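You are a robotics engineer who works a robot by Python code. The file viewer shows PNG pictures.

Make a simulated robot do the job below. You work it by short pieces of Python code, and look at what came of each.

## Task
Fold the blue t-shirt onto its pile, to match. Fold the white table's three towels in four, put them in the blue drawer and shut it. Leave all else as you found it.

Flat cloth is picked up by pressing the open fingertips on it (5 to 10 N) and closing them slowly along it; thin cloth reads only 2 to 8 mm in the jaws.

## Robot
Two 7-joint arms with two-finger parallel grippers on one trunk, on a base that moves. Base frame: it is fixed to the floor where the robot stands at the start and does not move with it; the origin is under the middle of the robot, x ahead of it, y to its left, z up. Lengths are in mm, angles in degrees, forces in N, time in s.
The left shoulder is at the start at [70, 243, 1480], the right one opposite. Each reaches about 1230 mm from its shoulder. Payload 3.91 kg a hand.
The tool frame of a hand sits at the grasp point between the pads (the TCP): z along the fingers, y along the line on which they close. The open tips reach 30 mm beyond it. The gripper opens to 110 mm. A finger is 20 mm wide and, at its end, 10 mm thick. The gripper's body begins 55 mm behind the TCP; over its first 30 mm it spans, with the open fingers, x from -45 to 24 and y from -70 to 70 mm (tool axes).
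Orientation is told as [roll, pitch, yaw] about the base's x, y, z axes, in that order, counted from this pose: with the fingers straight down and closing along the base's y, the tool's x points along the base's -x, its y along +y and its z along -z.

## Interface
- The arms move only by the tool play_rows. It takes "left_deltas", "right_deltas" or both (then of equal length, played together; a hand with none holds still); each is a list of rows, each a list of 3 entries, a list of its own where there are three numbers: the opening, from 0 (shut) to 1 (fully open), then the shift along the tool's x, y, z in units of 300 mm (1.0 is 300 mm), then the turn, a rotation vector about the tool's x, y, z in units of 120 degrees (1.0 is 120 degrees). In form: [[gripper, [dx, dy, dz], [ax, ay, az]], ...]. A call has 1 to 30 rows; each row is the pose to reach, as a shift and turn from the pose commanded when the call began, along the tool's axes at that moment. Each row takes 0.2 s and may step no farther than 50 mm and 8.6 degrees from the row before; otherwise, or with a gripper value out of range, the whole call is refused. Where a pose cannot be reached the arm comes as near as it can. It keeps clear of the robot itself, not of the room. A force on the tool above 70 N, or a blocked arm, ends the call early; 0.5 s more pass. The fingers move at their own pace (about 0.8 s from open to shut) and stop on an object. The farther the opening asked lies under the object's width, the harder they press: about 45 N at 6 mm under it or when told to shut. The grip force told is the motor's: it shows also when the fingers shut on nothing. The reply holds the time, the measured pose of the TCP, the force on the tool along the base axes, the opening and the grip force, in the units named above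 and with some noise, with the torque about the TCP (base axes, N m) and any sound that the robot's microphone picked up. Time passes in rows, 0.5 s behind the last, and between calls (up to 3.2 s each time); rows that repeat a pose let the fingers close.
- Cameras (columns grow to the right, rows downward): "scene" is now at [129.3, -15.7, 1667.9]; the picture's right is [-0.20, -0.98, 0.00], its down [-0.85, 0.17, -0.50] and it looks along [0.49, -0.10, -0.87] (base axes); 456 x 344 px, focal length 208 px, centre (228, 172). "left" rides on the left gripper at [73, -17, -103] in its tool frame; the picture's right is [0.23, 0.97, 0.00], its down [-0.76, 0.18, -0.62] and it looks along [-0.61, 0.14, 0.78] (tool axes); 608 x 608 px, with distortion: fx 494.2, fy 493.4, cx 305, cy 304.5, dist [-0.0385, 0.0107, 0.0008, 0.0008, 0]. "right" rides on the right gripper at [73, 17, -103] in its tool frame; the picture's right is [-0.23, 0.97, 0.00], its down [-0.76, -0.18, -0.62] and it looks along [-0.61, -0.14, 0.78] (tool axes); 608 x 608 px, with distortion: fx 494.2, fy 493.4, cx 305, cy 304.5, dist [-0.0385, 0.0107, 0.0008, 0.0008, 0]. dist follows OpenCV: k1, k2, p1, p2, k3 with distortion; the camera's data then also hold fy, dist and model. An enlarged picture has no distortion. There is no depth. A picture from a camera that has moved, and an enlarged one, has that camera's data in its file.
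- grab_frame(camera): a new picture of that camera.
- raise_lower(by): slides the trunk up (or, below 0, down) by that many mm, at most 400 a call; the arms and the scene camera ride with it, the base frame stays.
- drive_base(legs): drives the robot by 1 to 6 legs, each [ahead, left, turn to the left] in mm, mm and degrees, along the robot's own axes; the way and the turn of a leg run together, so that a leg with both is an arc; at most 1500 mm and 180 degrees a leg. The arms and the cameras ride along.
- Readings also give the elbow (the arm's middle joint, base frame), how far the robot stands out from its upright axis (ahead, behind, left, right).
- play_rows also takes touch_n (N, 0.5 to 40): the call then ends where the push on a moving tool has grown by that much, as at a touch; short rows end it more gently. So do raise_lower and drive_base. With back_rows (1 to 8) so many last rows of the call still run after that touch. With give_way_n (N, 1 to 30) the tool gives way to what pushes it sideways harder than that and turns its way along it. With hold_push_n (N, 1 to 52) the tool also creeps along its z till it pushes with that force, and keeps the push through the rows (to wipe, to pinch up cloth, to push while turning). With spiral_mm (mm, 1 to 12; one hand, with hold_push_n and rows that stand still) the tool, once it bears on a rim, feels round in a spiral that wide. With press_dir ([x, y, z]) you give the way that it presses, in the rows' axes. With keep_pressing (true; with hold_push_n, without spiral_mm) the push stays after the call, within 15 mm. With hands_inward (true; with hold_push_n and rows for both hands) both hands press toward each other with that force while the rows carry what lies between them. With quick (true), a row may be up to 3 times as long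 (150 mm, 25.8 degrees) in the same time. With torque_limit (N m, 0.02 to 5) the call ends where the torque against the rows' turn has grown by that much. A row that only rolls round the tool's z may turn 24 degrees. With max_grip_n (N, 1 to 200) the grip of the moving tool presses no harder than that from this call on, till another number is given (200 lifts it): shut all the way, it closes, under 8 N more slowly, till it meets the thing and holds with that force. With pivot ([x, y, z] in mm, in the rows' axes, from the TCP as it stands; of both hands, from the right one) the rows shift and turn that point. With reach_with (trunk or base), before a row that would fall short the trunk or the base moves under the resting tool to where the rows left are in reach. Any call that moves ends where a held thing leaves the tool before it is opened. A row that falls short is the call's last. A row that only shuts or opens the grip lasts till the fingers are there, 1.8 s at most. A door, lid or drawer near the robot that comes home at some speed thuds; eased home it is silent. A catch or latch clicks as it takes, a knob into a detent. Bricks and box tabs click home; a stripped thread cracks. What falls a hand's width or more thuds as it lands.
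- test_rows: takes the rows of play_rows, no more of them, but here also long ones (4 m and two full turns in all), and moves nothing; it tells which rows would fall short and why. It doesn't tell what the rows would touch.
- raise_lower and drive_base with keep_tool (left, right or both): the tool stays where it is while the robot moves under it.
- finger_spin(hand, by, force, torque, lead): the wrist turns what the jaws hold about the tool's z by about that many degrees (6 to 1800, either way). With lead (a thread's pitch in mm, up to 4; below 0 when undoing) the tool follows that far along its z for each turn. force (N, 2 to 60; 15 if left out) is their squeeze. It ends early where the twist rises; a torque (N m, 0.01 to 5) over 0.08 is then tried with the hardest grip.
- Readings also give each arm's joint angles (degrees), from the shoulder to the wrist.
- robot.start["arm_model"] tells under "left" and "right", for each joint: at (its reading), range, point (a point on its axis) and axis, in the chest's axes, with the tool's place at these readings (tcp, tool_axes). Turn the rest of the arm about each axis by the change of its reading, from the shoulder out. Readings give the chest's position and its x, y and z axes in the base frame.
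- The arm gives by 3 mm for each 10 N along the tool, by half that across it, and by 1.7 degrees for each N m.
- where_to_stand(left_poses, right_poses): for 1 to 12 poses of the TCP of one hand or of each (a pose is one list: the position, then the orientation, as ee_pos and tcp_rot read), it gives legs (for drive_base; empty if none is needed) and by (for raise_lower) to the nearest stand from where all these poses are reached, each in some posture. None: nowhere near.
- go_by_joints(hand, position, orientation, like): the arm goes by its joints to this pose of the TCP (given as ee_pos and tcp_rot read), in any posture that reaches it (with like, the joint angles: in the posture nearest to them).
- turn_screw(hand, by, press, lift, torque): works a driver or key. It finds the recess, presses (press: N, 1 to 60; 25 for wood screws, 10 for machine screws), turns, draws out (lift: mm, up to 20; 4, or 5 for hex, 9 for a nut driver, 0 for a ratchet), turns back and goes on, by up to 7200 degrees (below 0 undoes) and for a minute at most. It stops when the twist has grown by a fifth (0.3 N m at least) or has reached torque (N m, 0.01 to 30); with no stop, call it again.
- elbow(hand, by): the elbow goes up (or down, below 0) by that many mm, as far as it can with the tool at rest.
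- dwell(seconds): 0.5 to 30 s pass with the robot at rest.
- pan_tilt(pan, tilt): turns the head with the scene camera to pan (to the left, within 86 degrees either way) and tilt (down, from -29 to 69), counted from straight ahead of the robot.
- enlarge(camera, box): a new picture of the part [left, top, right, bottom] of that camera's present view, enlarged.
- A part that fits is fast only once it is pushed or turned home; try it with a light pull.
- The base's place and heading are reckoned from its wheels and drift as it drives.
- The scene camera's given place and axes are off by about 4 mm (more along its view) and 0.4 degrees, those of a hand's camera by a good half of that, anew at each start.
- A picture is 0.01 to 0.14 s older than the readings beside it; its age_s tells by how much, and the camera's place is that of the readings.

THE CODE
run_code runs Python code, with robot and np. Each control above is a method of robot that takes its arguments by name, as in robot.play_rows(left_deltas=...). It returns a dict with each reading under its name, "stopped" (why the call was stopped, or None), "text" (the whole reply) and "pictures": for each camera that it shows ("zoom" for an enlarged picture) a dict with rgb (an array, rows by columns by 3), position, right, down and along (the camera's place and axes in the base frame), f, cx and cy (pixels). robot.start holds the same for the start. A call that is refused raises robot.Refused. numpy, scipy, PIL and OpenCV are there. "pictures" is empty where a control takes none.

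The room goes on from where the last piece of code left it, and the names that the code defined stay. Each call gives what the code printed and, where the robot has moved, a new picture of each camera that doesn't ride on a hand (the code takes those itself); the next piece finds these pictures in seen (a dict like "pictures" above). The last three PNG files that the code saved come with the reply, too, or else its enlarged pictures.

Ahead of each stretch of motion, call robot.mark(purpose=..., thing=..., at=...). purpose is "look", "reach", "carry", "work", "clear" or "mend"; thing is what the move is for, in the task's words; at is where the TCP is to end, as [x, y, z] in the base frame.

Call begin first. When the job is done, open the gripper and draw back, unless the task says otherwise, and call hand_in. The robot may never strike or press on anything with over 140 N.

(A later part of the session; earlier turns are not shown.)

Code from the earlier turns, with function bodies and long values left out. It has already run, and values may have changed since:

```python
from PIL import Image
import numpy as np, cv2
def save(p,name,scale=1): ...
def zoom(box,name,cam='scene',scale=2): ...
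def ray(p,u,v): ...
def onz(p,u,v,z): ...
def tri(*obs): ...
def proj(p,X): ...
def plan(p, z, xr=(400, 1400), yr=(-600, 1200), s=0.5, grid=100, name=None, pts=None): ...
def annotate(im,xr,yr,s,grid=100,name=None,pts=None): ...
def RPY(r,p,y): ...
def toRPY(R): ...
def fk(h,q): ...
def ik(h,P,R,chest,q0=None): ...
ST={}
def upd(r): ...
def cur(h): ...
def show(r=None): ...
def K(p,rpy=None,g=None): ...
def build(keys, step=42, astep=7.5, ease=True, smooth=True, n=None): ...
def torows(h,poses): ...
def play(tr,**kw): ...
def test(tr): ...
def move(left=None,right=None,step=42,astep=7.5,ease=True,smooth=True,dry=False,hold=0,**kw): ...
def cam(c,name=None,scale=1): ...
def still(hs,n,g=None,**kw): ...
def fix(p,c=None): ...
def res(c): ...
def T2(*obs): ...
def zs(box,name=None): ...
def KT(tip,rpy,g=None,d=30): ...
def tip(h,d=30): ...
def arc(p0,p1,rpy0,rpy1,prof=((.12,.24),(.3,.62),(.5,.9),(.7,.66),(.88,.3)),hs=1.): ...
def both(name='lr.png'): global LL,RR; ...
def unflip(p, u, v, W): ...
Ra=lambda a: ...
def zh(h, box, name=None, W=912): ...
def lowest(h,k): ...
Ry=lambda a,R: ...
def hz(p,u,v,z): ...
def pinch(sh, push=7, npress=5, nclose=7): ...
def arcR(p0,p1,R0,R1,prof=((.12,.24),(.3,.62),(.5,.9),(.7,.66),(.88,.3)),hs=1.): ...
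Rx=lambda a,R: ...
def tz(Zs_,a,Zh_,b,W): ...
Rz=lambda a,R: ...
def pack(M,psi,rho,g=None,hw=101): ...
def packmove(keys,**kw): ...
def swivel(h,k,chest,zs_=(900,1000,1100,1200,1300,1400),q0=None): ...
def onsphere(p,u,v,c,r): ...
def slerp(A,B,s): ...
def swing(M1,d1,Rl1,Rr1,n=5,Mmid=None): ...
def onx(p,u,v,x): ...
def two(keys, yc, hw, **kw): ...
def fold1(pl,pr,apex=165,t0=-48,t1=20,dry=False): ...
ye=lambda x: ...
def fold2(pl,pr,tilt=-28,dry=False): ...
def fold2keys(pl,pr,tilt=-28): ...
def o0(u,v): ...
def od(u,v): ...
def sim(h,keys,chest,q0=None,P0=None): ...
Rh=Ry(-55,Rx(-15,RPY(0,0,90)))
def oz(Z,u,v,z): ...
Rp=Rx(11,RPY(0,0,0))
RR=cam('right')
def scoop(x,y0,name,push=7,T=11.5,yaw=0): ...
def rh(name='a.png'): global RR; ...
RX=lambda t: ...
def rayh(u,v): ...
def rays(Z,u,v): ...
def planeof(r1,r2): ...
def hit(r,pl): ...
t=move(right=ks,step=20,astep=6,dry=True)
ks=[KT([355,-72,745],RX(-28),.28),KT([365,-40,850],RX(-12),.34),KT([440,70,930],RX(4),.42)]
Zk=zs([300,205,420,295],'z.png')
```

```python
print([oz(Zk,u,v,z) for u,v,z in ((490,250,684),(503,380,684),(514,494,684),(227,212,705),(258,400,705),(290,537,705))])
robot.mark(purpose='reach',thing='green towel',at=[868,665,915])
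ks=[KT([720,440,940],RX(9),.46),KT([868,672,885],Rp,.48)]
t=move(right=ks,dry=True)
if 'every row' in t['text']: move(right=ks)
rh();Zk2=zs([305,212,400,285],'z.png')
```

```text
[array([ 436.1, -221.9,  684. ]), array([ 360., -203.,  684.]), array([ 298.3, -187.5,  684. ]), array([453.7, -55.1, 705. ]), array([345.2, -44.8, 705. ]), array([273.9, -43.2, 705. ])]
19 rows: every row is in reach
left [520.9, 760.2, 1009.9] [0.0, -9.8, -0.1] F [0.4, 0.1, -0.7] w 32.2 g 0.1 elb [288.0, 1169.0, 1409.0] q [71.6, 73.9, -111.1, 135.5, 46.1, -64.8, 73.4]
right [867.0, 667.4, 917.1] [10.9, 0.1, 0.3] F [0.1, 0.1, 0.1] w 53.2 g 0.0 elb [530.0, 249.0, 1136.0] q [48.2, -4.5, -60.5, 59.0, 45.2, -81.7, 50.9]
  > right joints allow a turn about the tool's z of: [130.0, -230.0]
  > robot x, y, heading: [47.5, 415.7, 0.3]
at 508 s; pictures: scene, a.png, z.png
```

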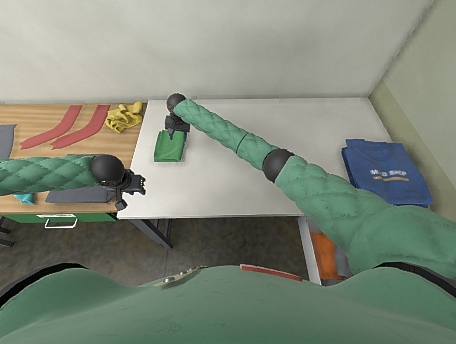

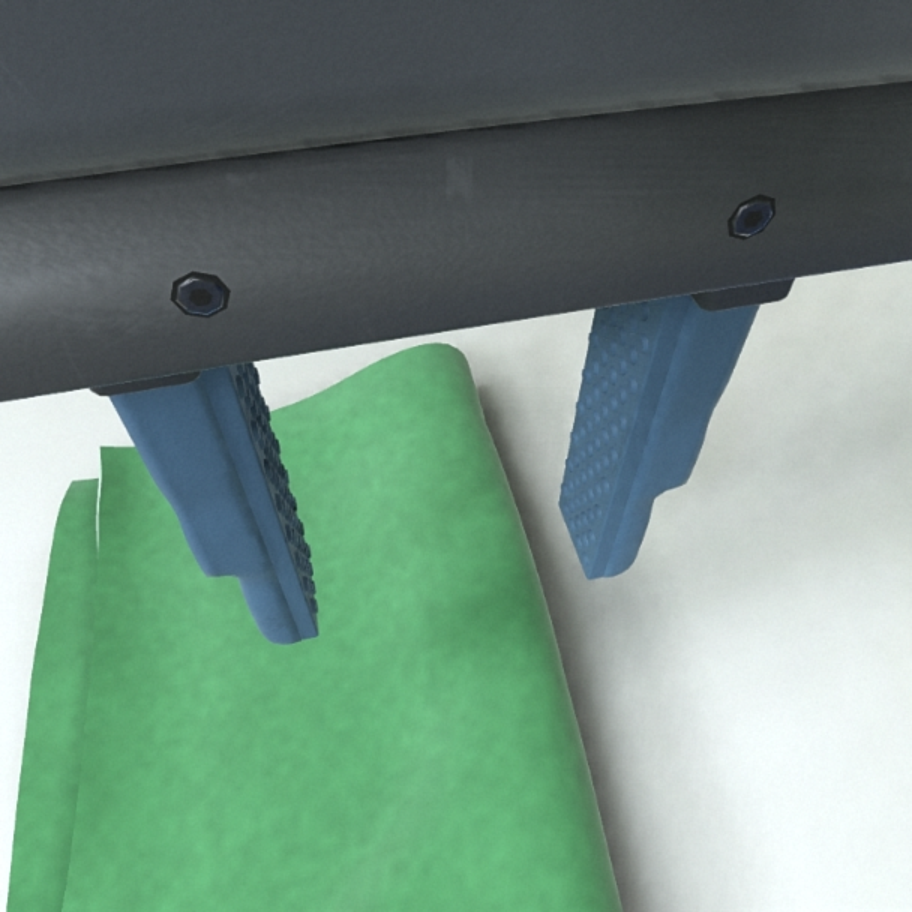

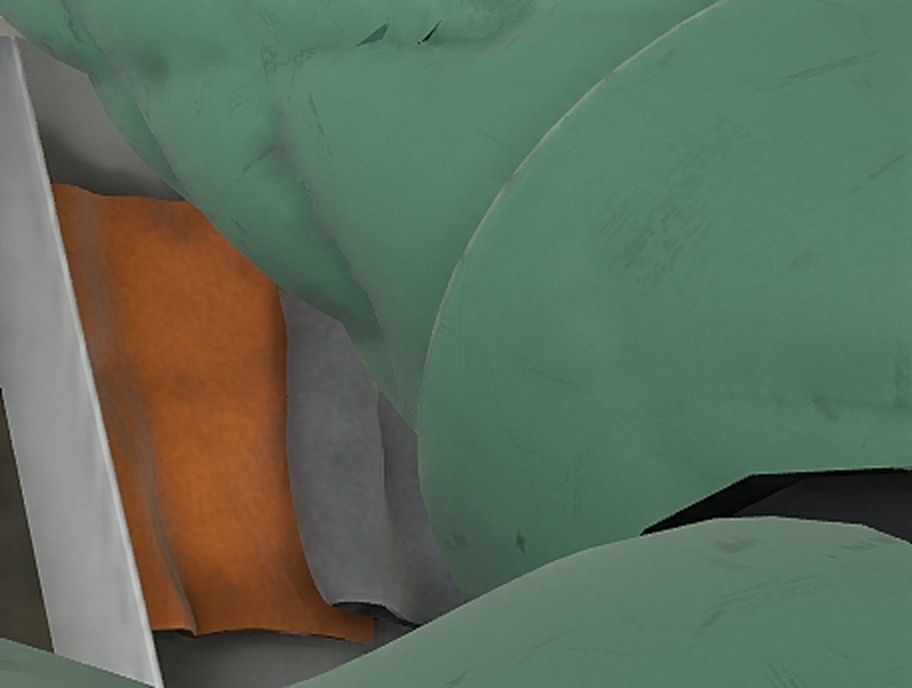

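```python
im=np.array(plan(Zk,688,xr=(200,520),yr=(-300,100),s=2.5,grid=50))
im=np.clip((im/255.)**0.8*300,0,255).astype(np.uint8)
Image.fromarray(im).save('p.png')
def vcam(pos,rot):
    P0=np.array(ST['right_ee_pos']);R0=RPY(*ST['right_tcp_rot']);R1=RPY(*rot);M=R1@R0.T
    q=dict(RR);q['position']=np.array(pos)+M@(RR['position']-P0)
    for k in('right','down','along'): q[k]=M@RR[k]
    return q
V1=vcam([441.6,67.8,960.3],[3.7,.3,-.3]);V2=vcam([355.3,-78.4,732.3],[-33.3,-.2,.1])
print('grey far open corner',tri((Zk,490/2,250/2),unflip(V2,657,465,912)))
print('grey roll far end',tri((Zk,227/2,212/2),unflip(V1,738,718,912)), [hz(V1,738/1.5,718/1.5,z) for z in(690,700,710)],[hz(V1,808/1.5,900/1.5,z) for z in(690,700,710)])
print('orange roll',[hz(V1,480/1.5,785/1.5,z) for z in(690,700,710)])
```

```text
grey far open corner (array([ 433.7, -223. ,  685.7]), [2.5, 2.5])
grey roll far end (array([452.9, -57.2, 702.4]), [1.4, 1.4]) [array([454.4, -62.6, 690. ]), array([452.1, -58.8, 700. ]), array([449.8, -55. , 710. ])] [array([374.6, -56.5, 690. ]), array([374.4, -52.8, 700. ]), array([374.3, -49.2, 710. ])]
orange roll [array([456.3,  68.4, 690. ]), array([454. ,  68.7, 700. ]), array([451.6,  69. , 710. ])]
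at 508 s; pictures: p.png
```

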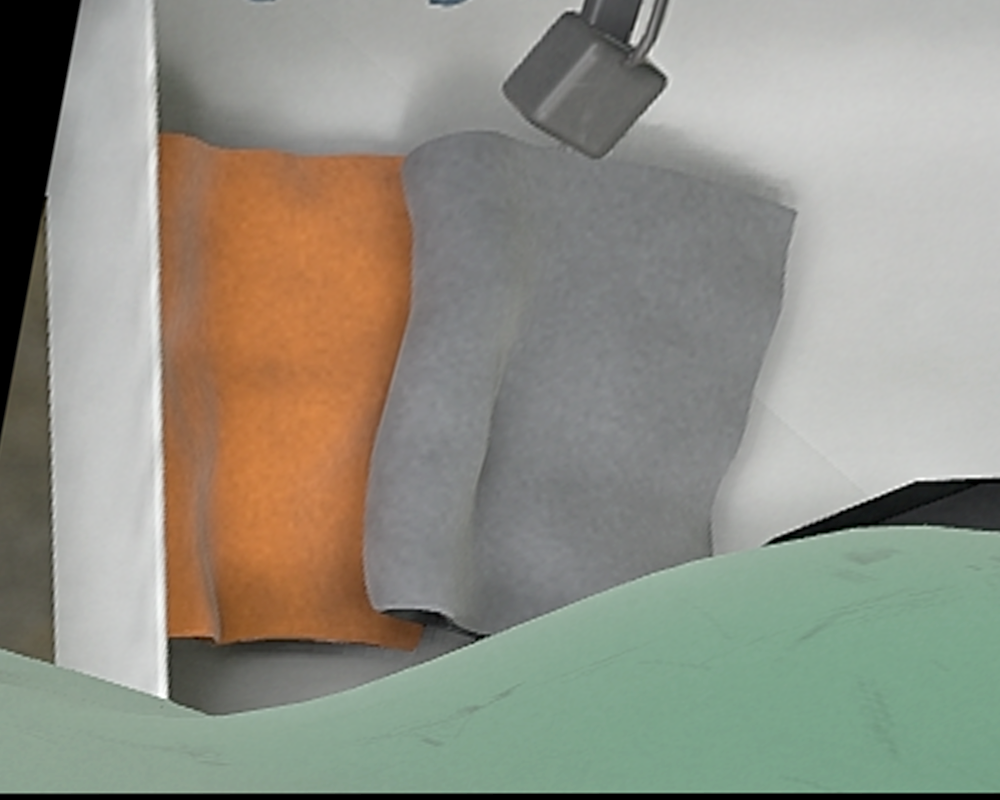

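```python
E=[hz(RR,u/1.5,v/1.5,838) for u,v in ((474,380),(535,565),(575,720),(618,905))];print(E)
y0=np.interp(868,[e[0] for e in E[::-1]],[e[1] for e in E[::-1]]);print(y0)
scoop(870,y0,'green towel')
rh()
```

```text
[array([960.5, 653.8, 838. ]), array([888.4, 654.3, 838. ]), array([845.5, 657.1, 838. ]), array([806.3, 660.6, 838. ])]
655.6314685314685
left [521.2, 761.2, 1009.4] [-0.1, -9.8, -0.1] F [0.3, 0.3, -0.2] w 32.2 g 0.2 elb [287.0, 1169.0, 1410.0] q [71.6, 74.0, -111.1, 135.4, 46.1, -64.7, 73.3]
right [870.7, 667.3, 860.2] [10.8, -0.3, -0.2] F [0.0, 0.6, 1.2] w 53.3 g 0.1 elb [523.0, 265.0, 1131.0] q [47.3, -6.2, -62.0, 52.0, 44.8, -75.7, 48.6]
  > right joints allow a turn about the tool's z of: [130.0, -220.0]
  > robot x, y, heading: [47.5, 415.7, 0.3]
left [521.2, 761.3, 1009.4] [-0.1, -9.8, -0.1] F [0.4, 0.3, -0.3] w 32.2 g 0.1 elb [287.0, 1169.0, 1410.0] q [71.6, 74.0, -111.1, 135.3, 46.2, -64.6, 73.2]
right [870.3, 679.7, 856.9] [26.7, 0.2, 0.0] F [0.2, -1.4, 5.4] w 9.6 g 45.0 elb [501.0, 251.0, 1104.0] q [43.2, -4.9, -55.2, 53.6, 51.9, -66.9, 40.4]
  > right joints allow a turn about the tool's z of: [130.0, -210.0]
  > robot x, y, heading: [47.5, 415.8, 0.3]
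[870.20644656 693.17956996 830.09902163]
at 512 s; pictures: scene, a.png
```

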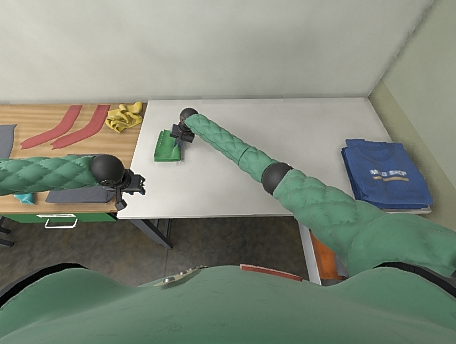

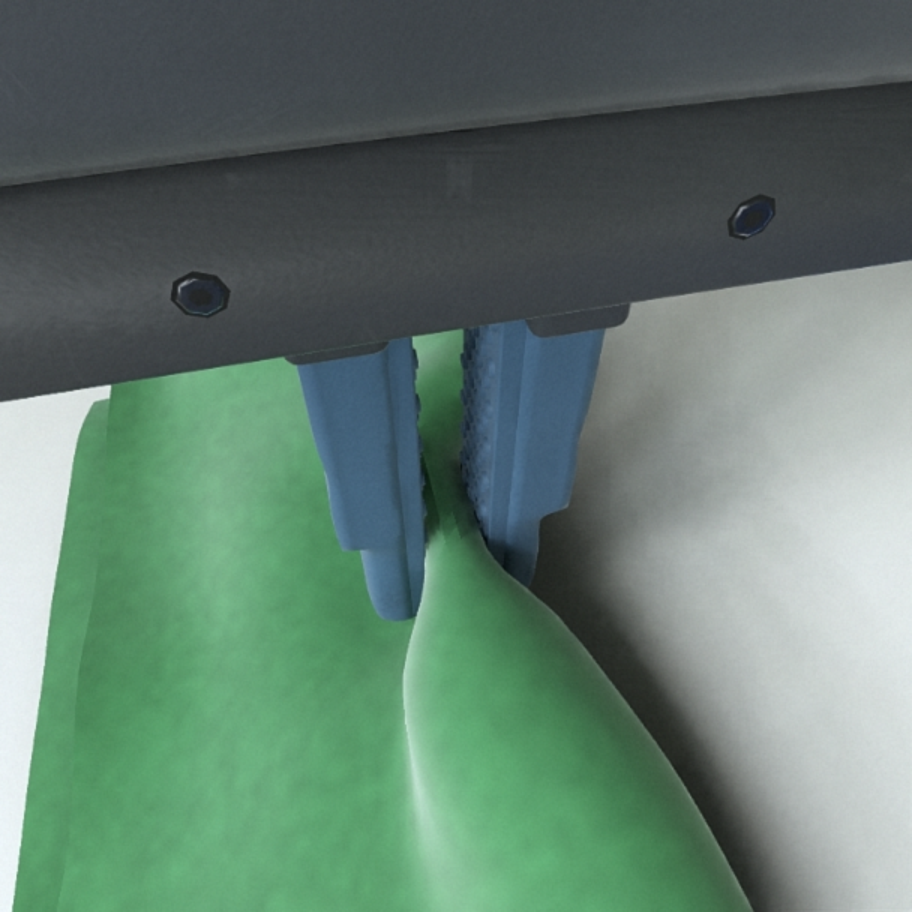

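```python
robot.mark(purpose='carry',thing='green towel',at=[355,-120,890])
ks=[KT([868,700,880],RX(16)),KT([845,690,965],RX(2)),KT([750,560,1008],RX(-6)),KT([520,200,1005],RX(-8)),KT([375,-20,945],RX(-8)),KT([355,-115,862],RX(-8))]
t=move(right=ks,step=36,dry=True)
if 'every row' in t['text']: move(right=ks,step=36)
print(ST['stands out'])
rh();Zk=zs([305,195,425,285],'z.png')
```

```text
33 rows: every row is in reach
left [521.0, 759.1, 1010.0] [0.1, -9.8, -0.1] F [-0.2, 0.5, -0.2] w 32.2 g 0.1 elb [286.0, 1169.0, 1410.0] q [71.6, 74.1, -111.1, 134.6, 46.7, -64.0, 72.5]
right [354.9, -111.1, 892.9] [-8.0, 0.3, 0.0] F [0.2, 0.3, -0.1] w 9.4 g 44.5 elb [141.0, -366.0, 1440.0] q [25.4, 89.0, -85.0, 127.7, 37.9, -54.6, 60.9]
  > right joints allow a turn about the tool's z of: [110.0, -230.0]
  > robot x, y, heading: [47.5, 415.7, 0.3]
[510.0, 270.0, 840.0, 870.0]
at 521 s; pictures: scene, a.png, z.png
```

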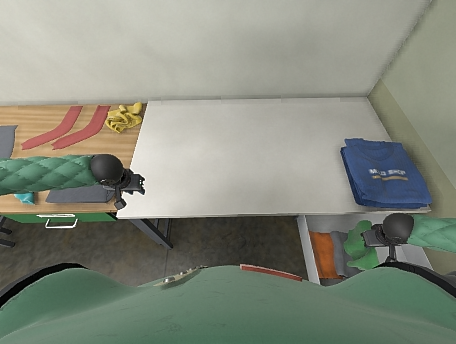

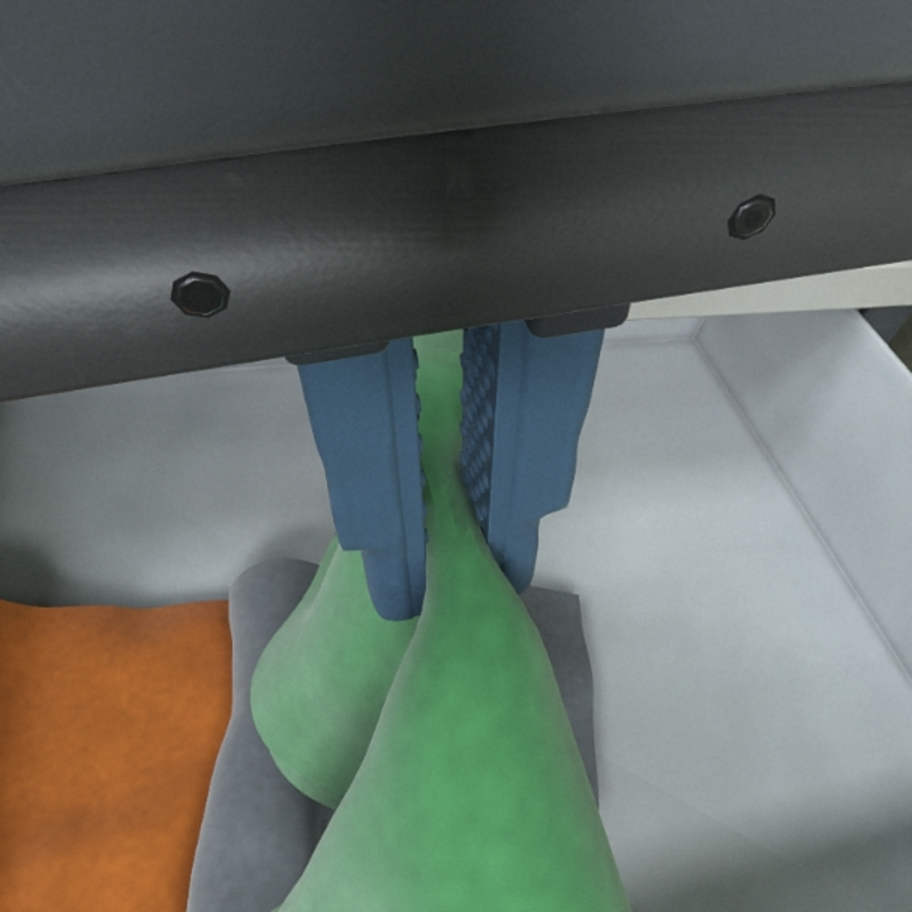

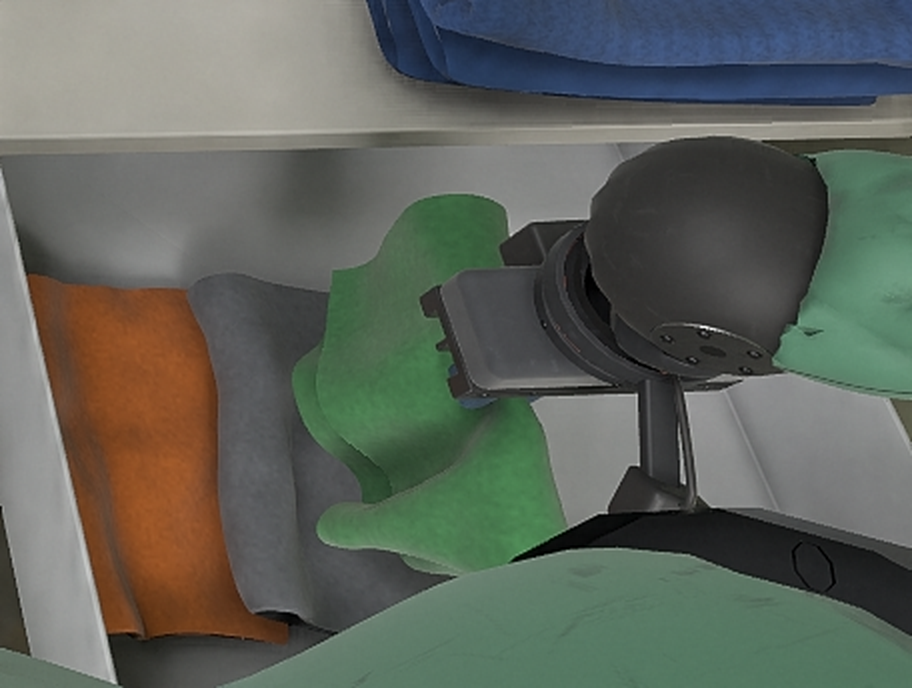

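```python
robot.mark(purpose='carry',thing='green towel',at=[355,-335,740])
ks=[KT([355,-175,818],RX(0)),KT([355,-235,775],RX(8)),KT([355,-285,742],RX(8))]
t=move(right=ks,step=20,astep=6,dry=True)
if 'every row' in t['text']: move(right=ks,step=20,astep=6)
print(ST['stands out'])
rh();Zk=zs([315,205,435,295],'z.png')
```

```text
12 rows: every row is in reach
left [521.1, 758.8, 1010.1] [0.1, -9.8, -0.1] F [0.0, 0.5, -0.2] w 32.2 g 0.1 elb [286.0, 1170.0, 1410.0] q [71.6, 74.1, -111.1, 134.6, 46.7, -63.9, 72.4]
right [354.9, -289.9, 771.0] [8.0, -0.5, 0.0] F [-0.1, 0.5, -0.4] w 9.4 g 45.3 elb [145.0, -364.0, 1417.0] q [20.5, 86.7, -86.3, 96.6, 86.7, -23.2, 6.8]
  > right joints allow a turn about the tool's z of: [160.0, -170.0]
  > robot x, y, heading: [47.5, 415.7, 0.3]
[510.0, 270.0, 840.0, 850.0]
at 524 s; pictures: scene, a.png, z.png
```

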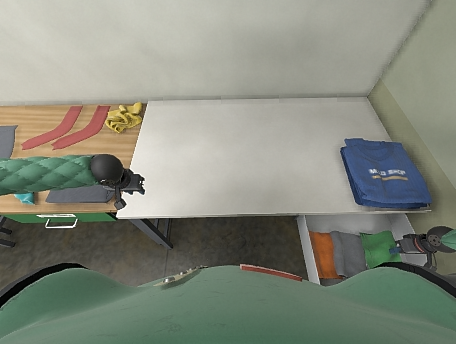

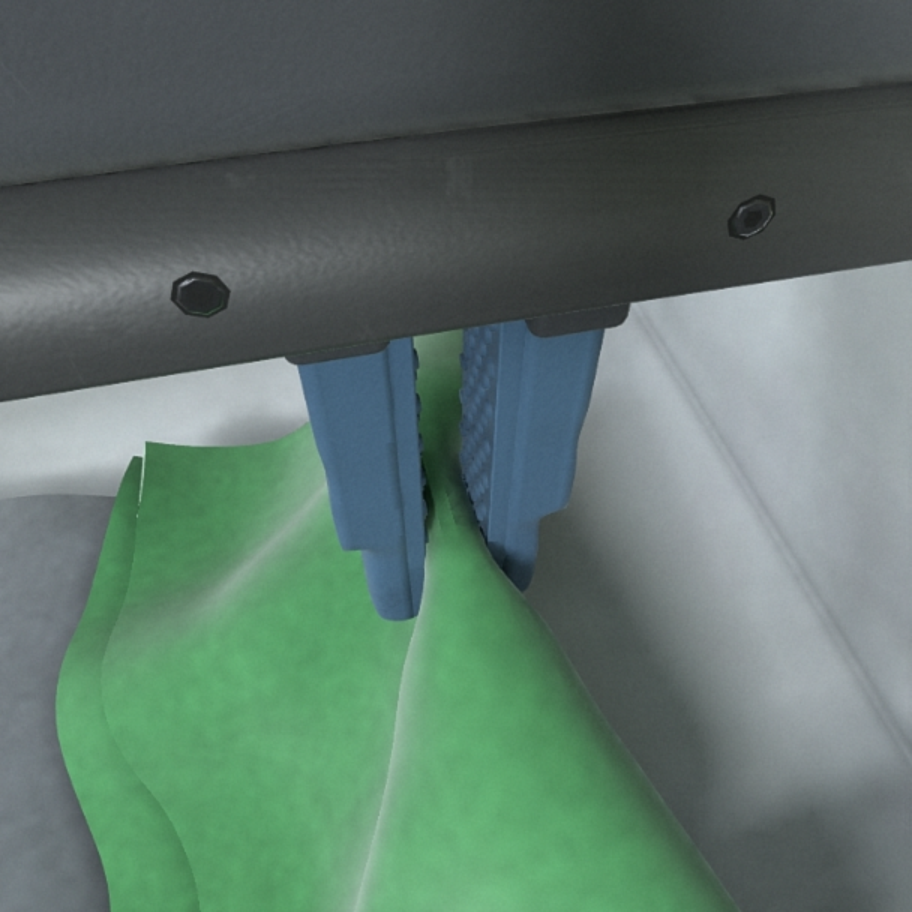

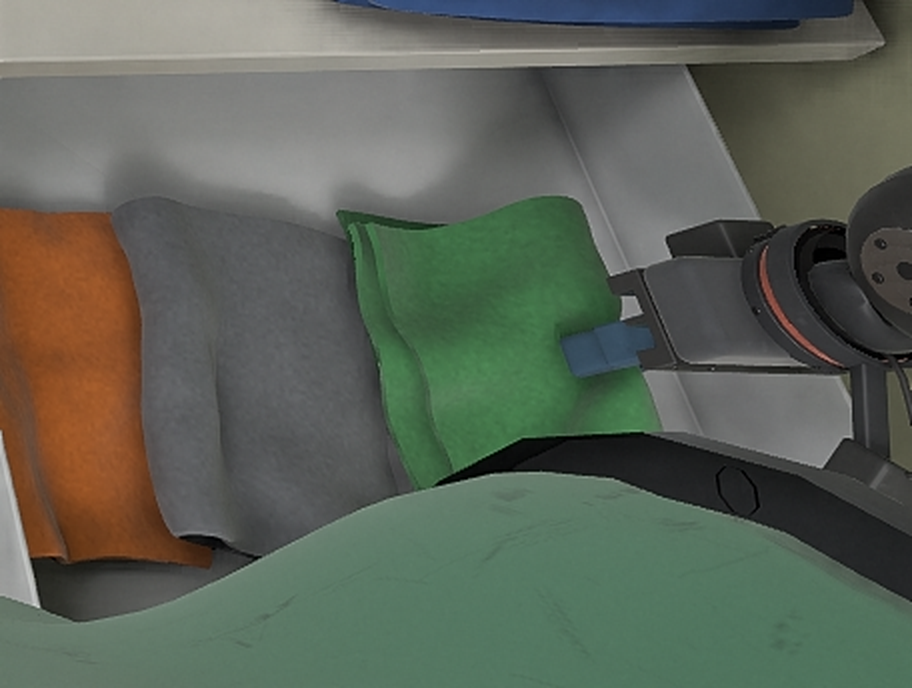

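```python
V3=vcam([353.0,-324.0,866.5],[2.9,.3,-.2])
pl=planeof(rays(Zk,688,66),rays(Zk,850,415))
print('right wall top',[hit(ray(*unflip(V3,u,v,912)),pl) for u,v in((597,432),(765,790))])
pl=planeof(rays(Zk,541,72),rays(Zk,693,430))
print('right floor line',[hit(rayh(u,v),pl) for u,v in((640,310),(908,755))])
print('green edge',tri((Zk,338/2,211/2),) if 0 else '',[oz(Zk,u,v,z) for u,v,z in((338,211,680),(350,228,695),(372,225,705),(378,360,692),(415,487,692))],[hz(RR,u/1.5,v/1.5,z) for u,v,z in((135,458,695),(147,442,705),(58,705,695),(108,900,695))])
```

```text
right wall top [array([ 425.4, -386.5,  774.5]), array([ 307.9, -388.9,  770.1])]
right floor line [array([ 485.9, -382.4,  668.5]), array([ 310. , -385.4,  664.6])]
green edge  [array([ 460.7, -208.9,  680. ]), array([ 446. , -203.4,  695. ]), array([ 445. , -211.2,  705. ]), array([ 369.1, -195.4,  692. ]), array([ 300.4, -192.4,  692. ])] [array([ 453.6, -192.5,  695. ]), array([ 449.4, -201.5,  705. ]), array([ 373.1, -174.1,  695. ]), array([ 322.5, -190.5,  695. ])]
at 524 s; pictures: none, as the robot has not moved
```

```python
move(right=[KT([355,-312,720],RX(3)),KT([355,-341,710],RX(0))],step=14,astep=4)
rh('b.png')
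robot.mark(purpose='clear',thing='green towel',at=[400,-250,800])
move(right=[KT([355,-336,710],RX(0),.2)],hold=1)
ks=[KT([355,-338,755],RX(-2),.21),KT([375,-305,785],RX(-10),.3),KT([400,-252,770],RX(-22),.45)]
move(right=ks,step=26)
rh();Zk=zs([315,205,435,295],'z.png')
```

```text
left [521.1, 758.8, 1010.1] [0.1, -9.8, -0.1] F [0.0, 0.5, -0.5] w 32.2 g 0.1 elb [287.0, 1169.0, 1412.0] q [71.4, 74.0, -111.2, 134.4, 46.5, -63.8, 72.5]
right [355.1, -340.7, 740.3] [-0.1, 0.3, -0.1] F [0.1, 0.3, 0.4] w 9.4 g 44.7 elb [157.0, -360.0, 1394.0] q [24.0, 83.7, -91.1, 90.3, 74.4, -23.9, 17.1]
  > right joints allow a turn about the tool's z of: [150.0, -190.0]
  > robot x, y, heading: [47.5, 415.7, 0.3]
left [521.1, 758.9, 1010.0] [0.1, -9.8, -0.1] F [0.0, 0.4, -0.4] w 32.2 g 0.0 elb [287.0, 1169.0, 1412.0] q [71.4, 74.0, -111.2, 134.4, 46.5, -63.8, 72.5]
right [355.4, -335.7, 739.8] [0.0, -0.1, -0.1] F [0.0, 0.2, 0.4] w 22.4 g 0.4 elb [157.0, -360.0, 1394.0] q [23.8, 83.7, -91.0, 90.8, 73.1, -23.5, 18.5]
  > right joints allow a turn about the tool's z of: [150.0, -190.0]
  > robot x, y, heading: [47.5, 415.7, 0.3]
left [520.7, 758.9, 1010.2] [0.1, -9.8, -0.1] F [0.0, 0.4, -0.5] w 32.2 g 0.2 elb [287.0, 1169.0, 1412.0] q [71.4, 74.0, -111.2, 134.5, 46.4, -63.9, 72.6]
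right [399.6, -241.0, 798.3] [-22.0, 0.2, 0.1] F [0.1, 0.5, 0.7] w 50.4 g 0.1 elb [168.0, -357.0, 1382.0] q [25.2, 82.0, -86.1, 108.3, 32.4, -55.9, 58.1]
  > right joints allow a turn about the tool's z of: [110.0, -230.0]
  > robot x, y, heading: [47.5, 415.7, 0.3]
at 529 s; pictures: scene, b.png, a.png, z.png
```

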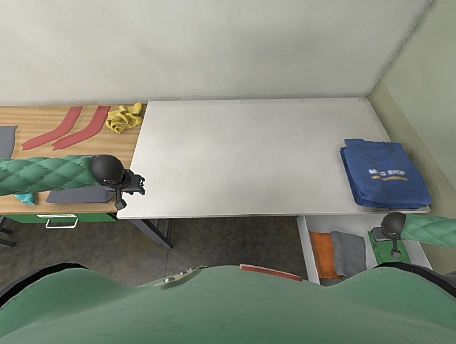

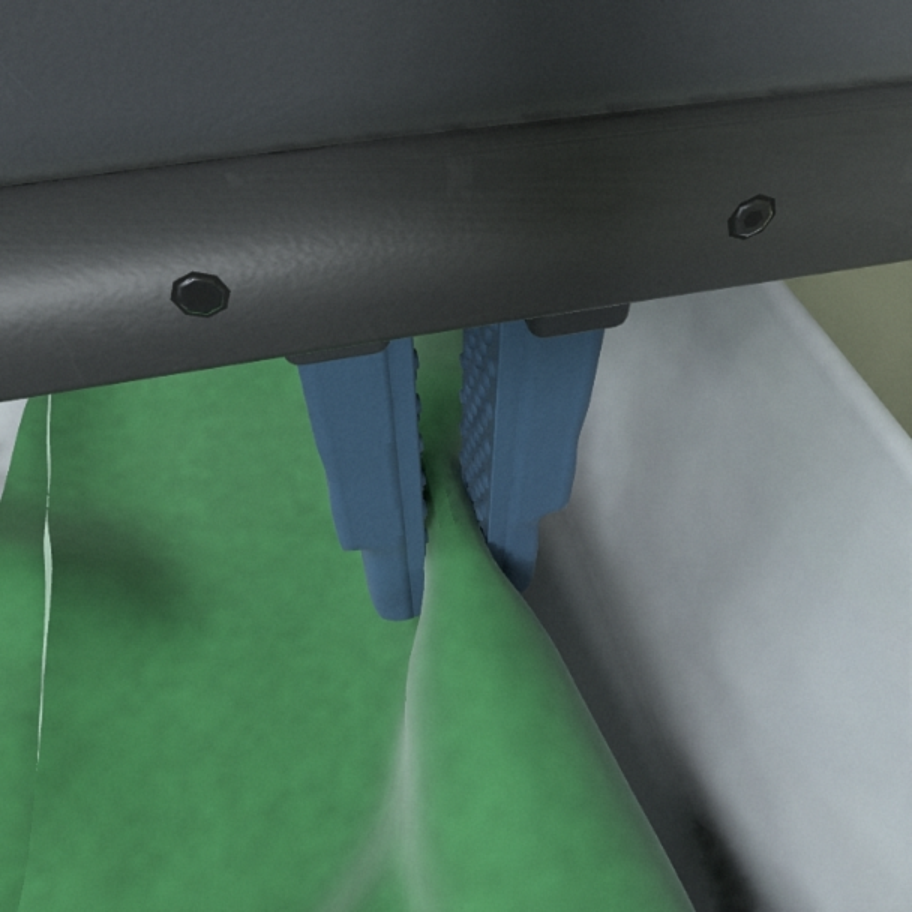

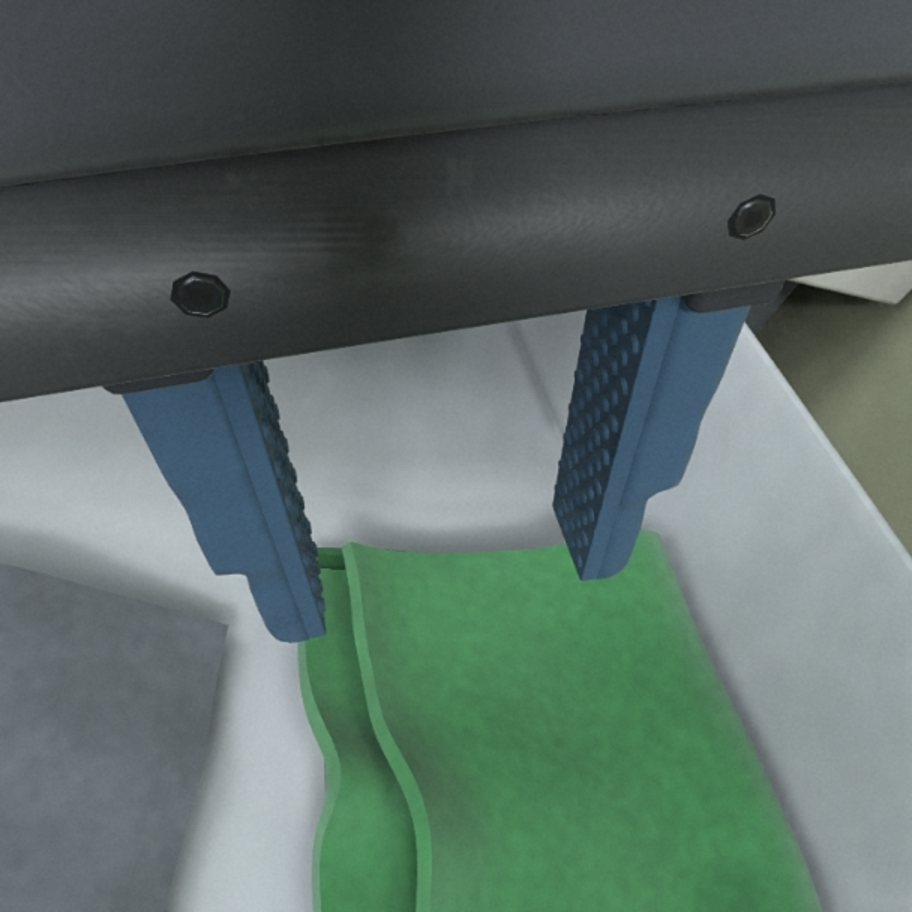

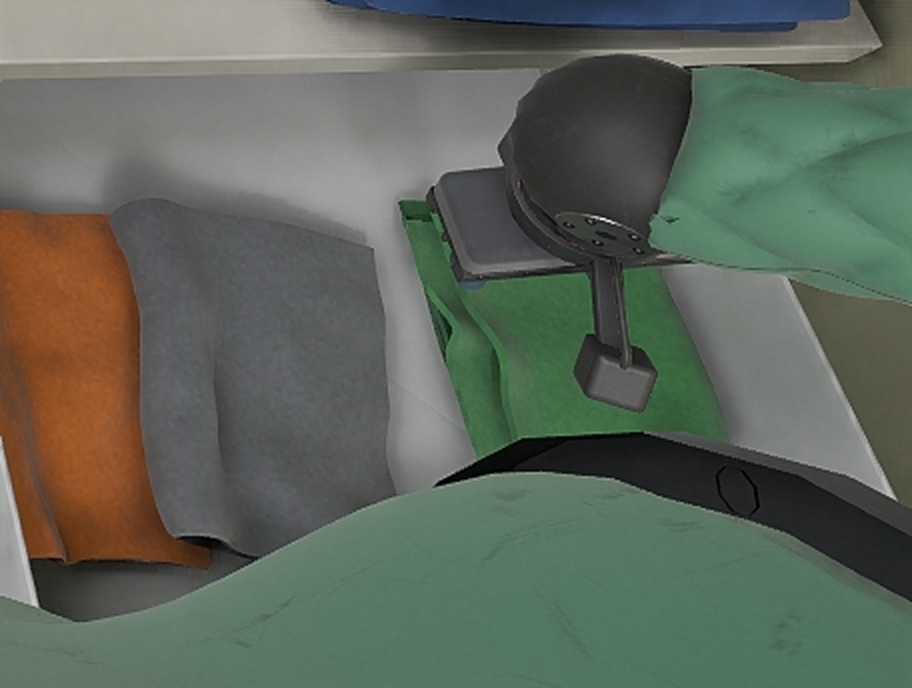

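```python
print('grey corner',tri((Zk,373/2,248/2),unflip(RR,227,625,912)))
print('grey edge',[hz(RR,u/1.5,v/1.5,681) for u,v in((227,625),(212,730),(195,810),(172,900))])
print('green edge',[hz(RR,u/1.5,v/1.5,z) for u,v,z in((300,660,688),(325,765,700),(313,850,690))],[oz(Zk,u,v,678) for u,v in((399,202),(432,315),(476,452))])
print('green top corner',tri((Zk,428/2,201/2),unflip(RR,345,546,912)))
Zh1=zh('right',[60,340,300,580],'b.png')
print(tip('right'))
```

```text
grey corner (array([ 436.9, -222.6,  681.8]), [1.1, 1.1])
grey edge [array([ 436.2, -222.3,  681. ]), array([ 404.5, -216.9,  681. ]), array([ 384.2, -212.1,  681. ]), array([ 364.6, -206.5,  681. ])]
green edge [array([ 420.6, -241.2,  688. ]), array([ 386. , -241.3,  700. ]), array([ 368.9, -238.6,  690. ])] [array([ 468. , -252.1,  678. ]), array([ 398.8, -247.6,  678. ]), array([ 321.5, -244.8,  678. ])]
green top corner (array([ 464.4, -263.3,  685.7]), [2.3, 2.3])
[ 399.52252022 -252.23835015  770.48465382]
at 529 s; pictures: b.png
```

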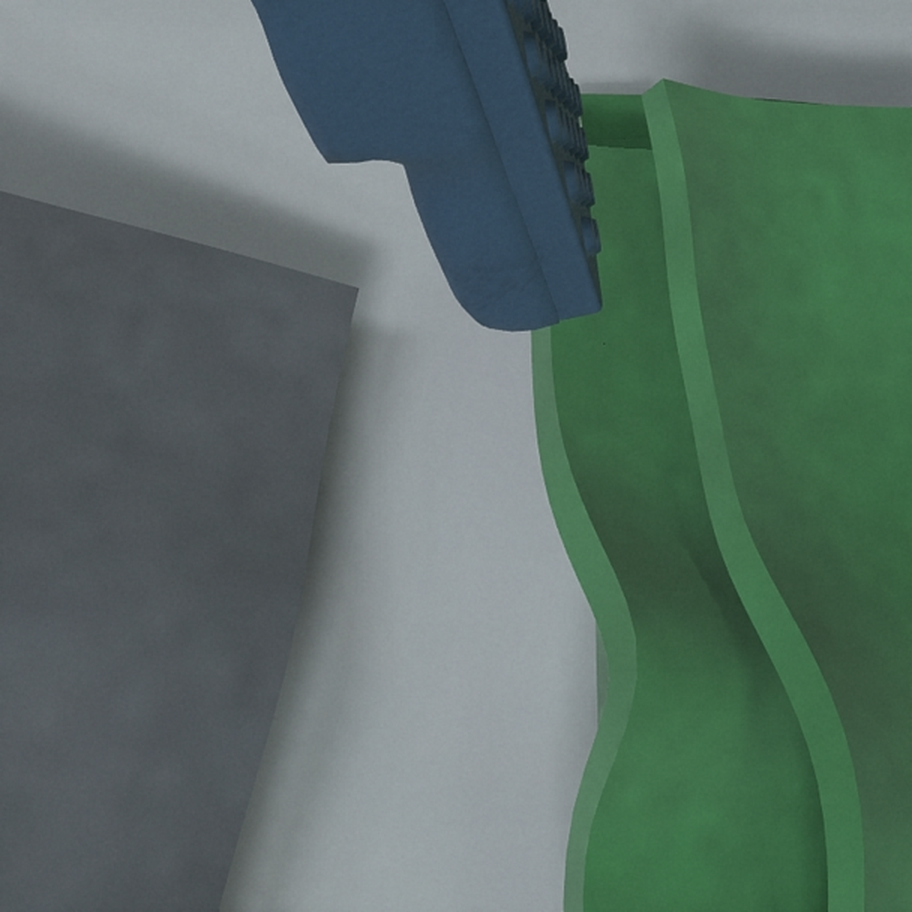

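```python
Rn2=RX(-25)
robot.mark(purpose='mend',thing='grey towel',at=[406,-222,720])
move(right=[KT([406,-270,735],Rn2,.73),KT([406,-270,704],Rn2,.73)],step=22)
r=move(right=[KT([406,-270,685],Rn2,.73)],step=3,ease=False,touch_n=2.5)
T0=tip('right');print(T0,'floor',T0[2]-21)
rh('b.png')
```

```text
left [521.1, 758.9, 1010.1] [0.1, -9.8, -0.1] F [0.2, 0.5, -0.4] w 32.2 g 0.0 elb [286.0, 1169.0, 1410.0] q [71.6, 74.1, -111.2, 134.7, 46.6, -64.0, 72.5]
right [405.9, -257.1, 731.3] [-24.9, -0.1, 0.1] F [0.1, 0.3, 0.8] w 80.3 g 0.1 elb [191.0, -342.0, 1330.0] q [25.7, 76.0, -89.4, 99.6, 28.9, -54.7, 60.5]
  > right joints allow a turn about the tool's z of: [120.0, -250.0]
  > robot x, y, heading: [47.5, 415.7, 0.3]
STOPPED: stopped in row 4 (right hand): the force on the tool changed by as much as was asked; the commanded pose now lies on the row's line, as far along as the tool got
left [521.2, 758.9, 1010.0] [0.1, -9.8, -0.1] F [0.1, 0.4, -0.4] w 32.2 g 0.1 elb [286.0, 1169.0, 1410.0] q [71.6, 74.1, -111.2, 134.7, 46.7, -64.0, 72.5]
right [405.8, -256.9, 726.5] [-24.9, -0.1, 0.1] F [0.1, 0.5, 0.3] w 80.3 g 0.2 elb [192.0, -341.0, 1326.0] q [25.5, 75.6, -89.4, 99.0, 28.7, -54.4, 60.6]
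  > right joints allow a turn about the tool's z of: [120.0, -250.0]
  > robot x, y, heading: [47.5, 415.7, 0.3]
  > stopped in row 4 (right hand): the force on the tool changed by as much as was asked; the commanded pose now lies on the row's line, as far along as the tool got
[ 405.86953799 -269.53097227  699.28872102] floor 678.2887210164566
at 532 s; pictures: scene, b.png
```

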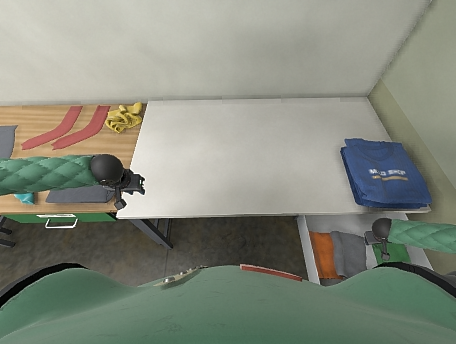

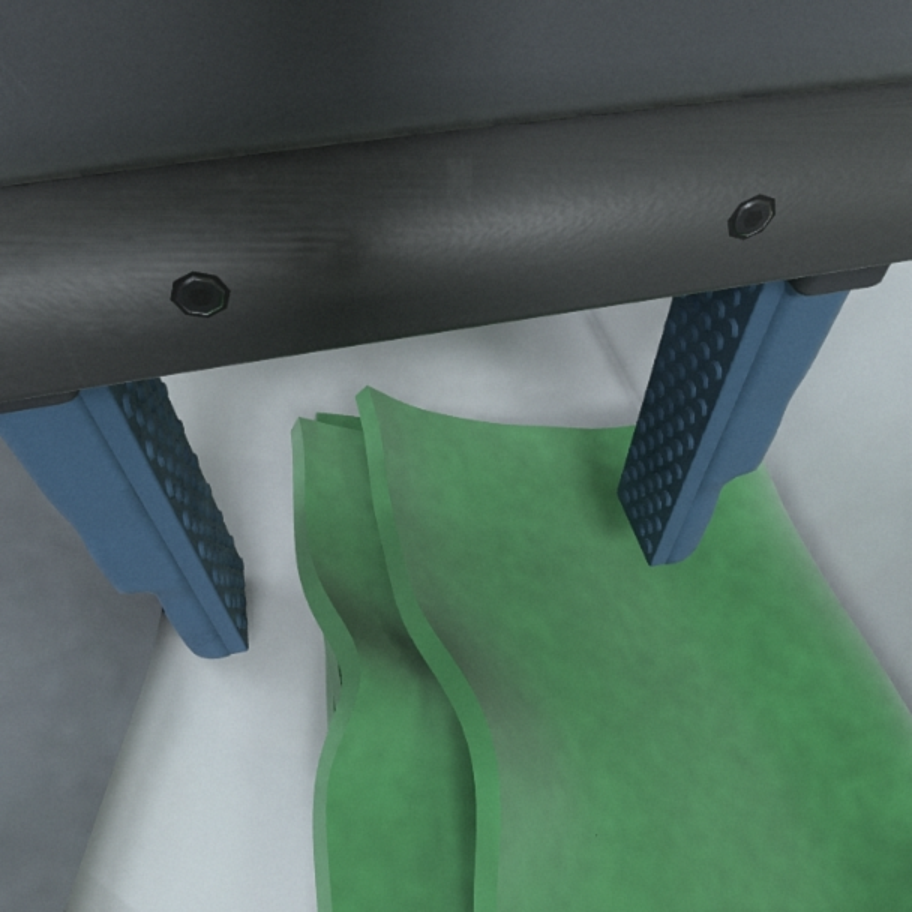

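```python
move(right=[KT([408,-233,699.2],Rn2,.73)],step=7)
rh();Zk=zs([315,205,435,295],'z.png')
```

```text
left [521.0, 759.1, 1010.1] [0.0, -9.8, -0.1] F [0.1, 0.4, -0.4] w 32.2 g 0.3 elb [286.0, 1169.0, 1410.0] q [71.6, 74.1, -111.2, 134.7, 46.6, -64.0, 72.5]
right [407.8, -221.7, 726.5] [-25.0, 0.0, 0.2] F [-0.9, -1.2, 2.1] w 80.2 g 0.0 elb [197.0, -336.0, 1314.0] q [25.1, 74.1, -88.7, 101.3, 27.7, -58.0, 62.3]
  > right joints allow a turn about the tool's z of: [120.0, -250.0]
  > robot x, y, heading: [47.5, 415.7, 0.3]
at 533 s; pictures: scene, a.png, z.png
```

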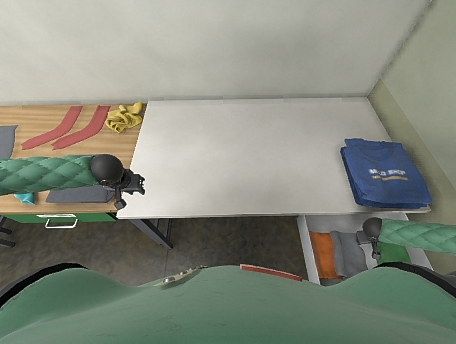

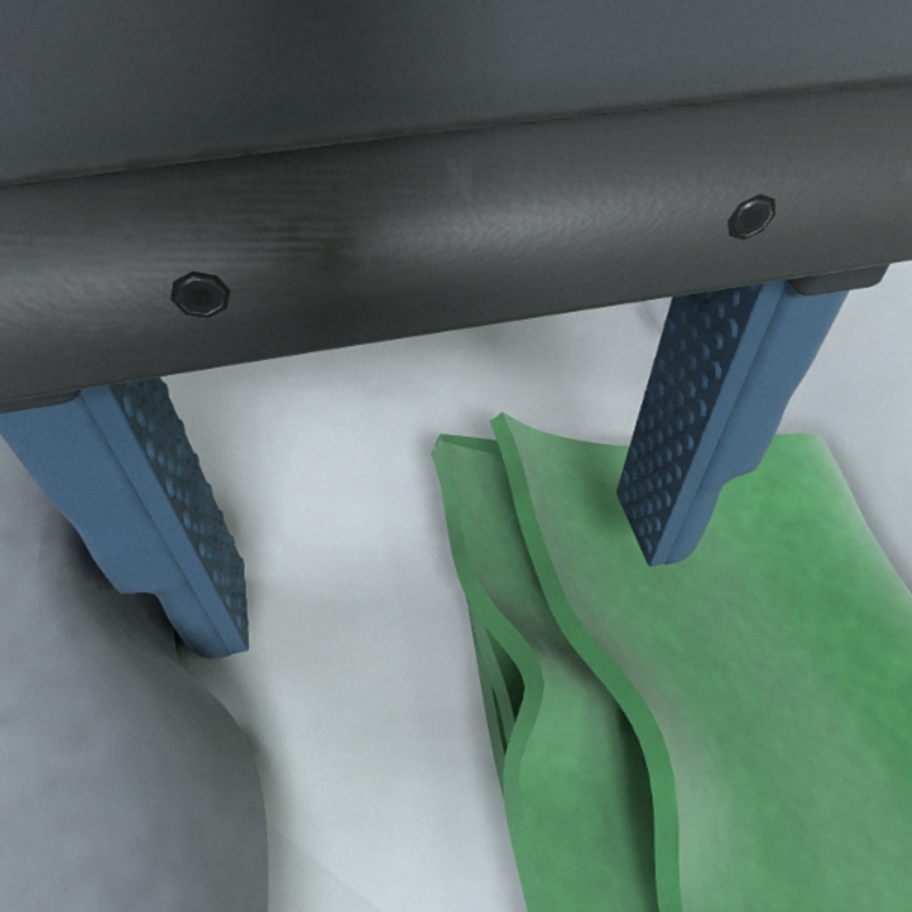

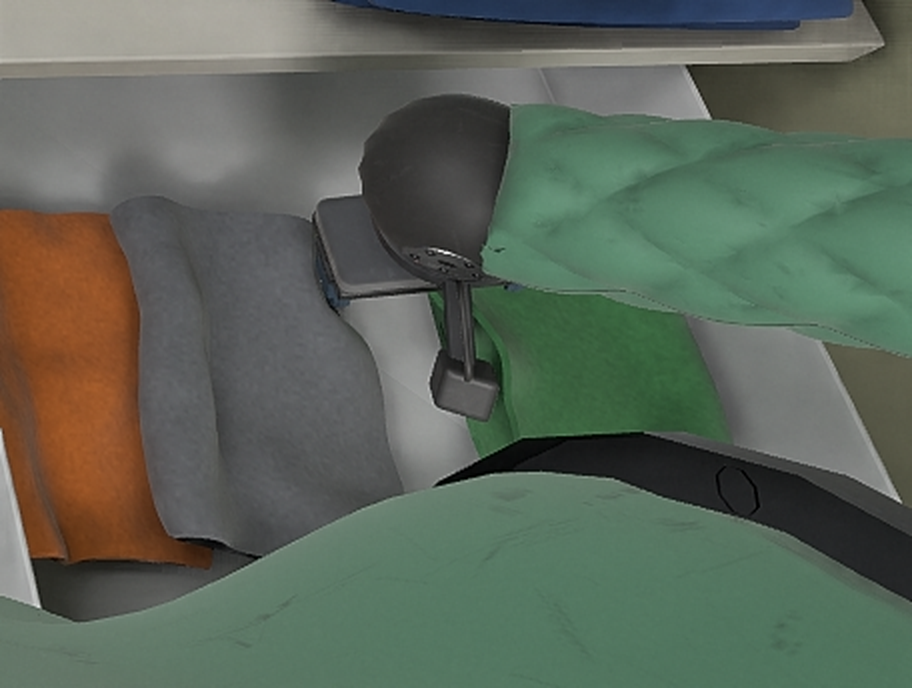

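```python
robot.mark(purpose='clear',thing='grey towel',at=[250,-190,900])
ks=[KT([406,-238,740],Rn2,.7),KT([370,-230,830],RX(-15),.55),KT([260,-185,885],slerp(RX(-8),Rh,.12),.42)]
t=move(right=ks,step=32,dry=True)
if 'every row' in t['text']: move(right=ks,step=32)
rh();Zk=zs([300,205,420,295],'z.png')
```

```text
10 rows: every row is in reach
left [520.9, 759.3, 1010.0] [0.1, -9.8, -0.1] F [-0.3, 0.5, -0.5] w 32.2 g 0.1 elb [287.0, 1169.0, 1410.0] q [71.6, 74.0, -111.2, 134.5, 46.8, -64.0, 72.4]
right [258.1, -176.0, 914.1] [-14.0, -2.9, 9.1] F [0.3, 0.7, 0.7] w 47.5 g 0.1 elb [98.0, -367.0, 1519.0] q [23.5, 98.5, -95.6, 130.8, 16.6, -47.4, 65.4]
  > right joints allow a turn about the tool's z of: [110.0, -240.0]
  > robot x, y, heading: [47.5, 415.7, 0.3]
at 536 s; pictures: scene, a.png, z.png
```

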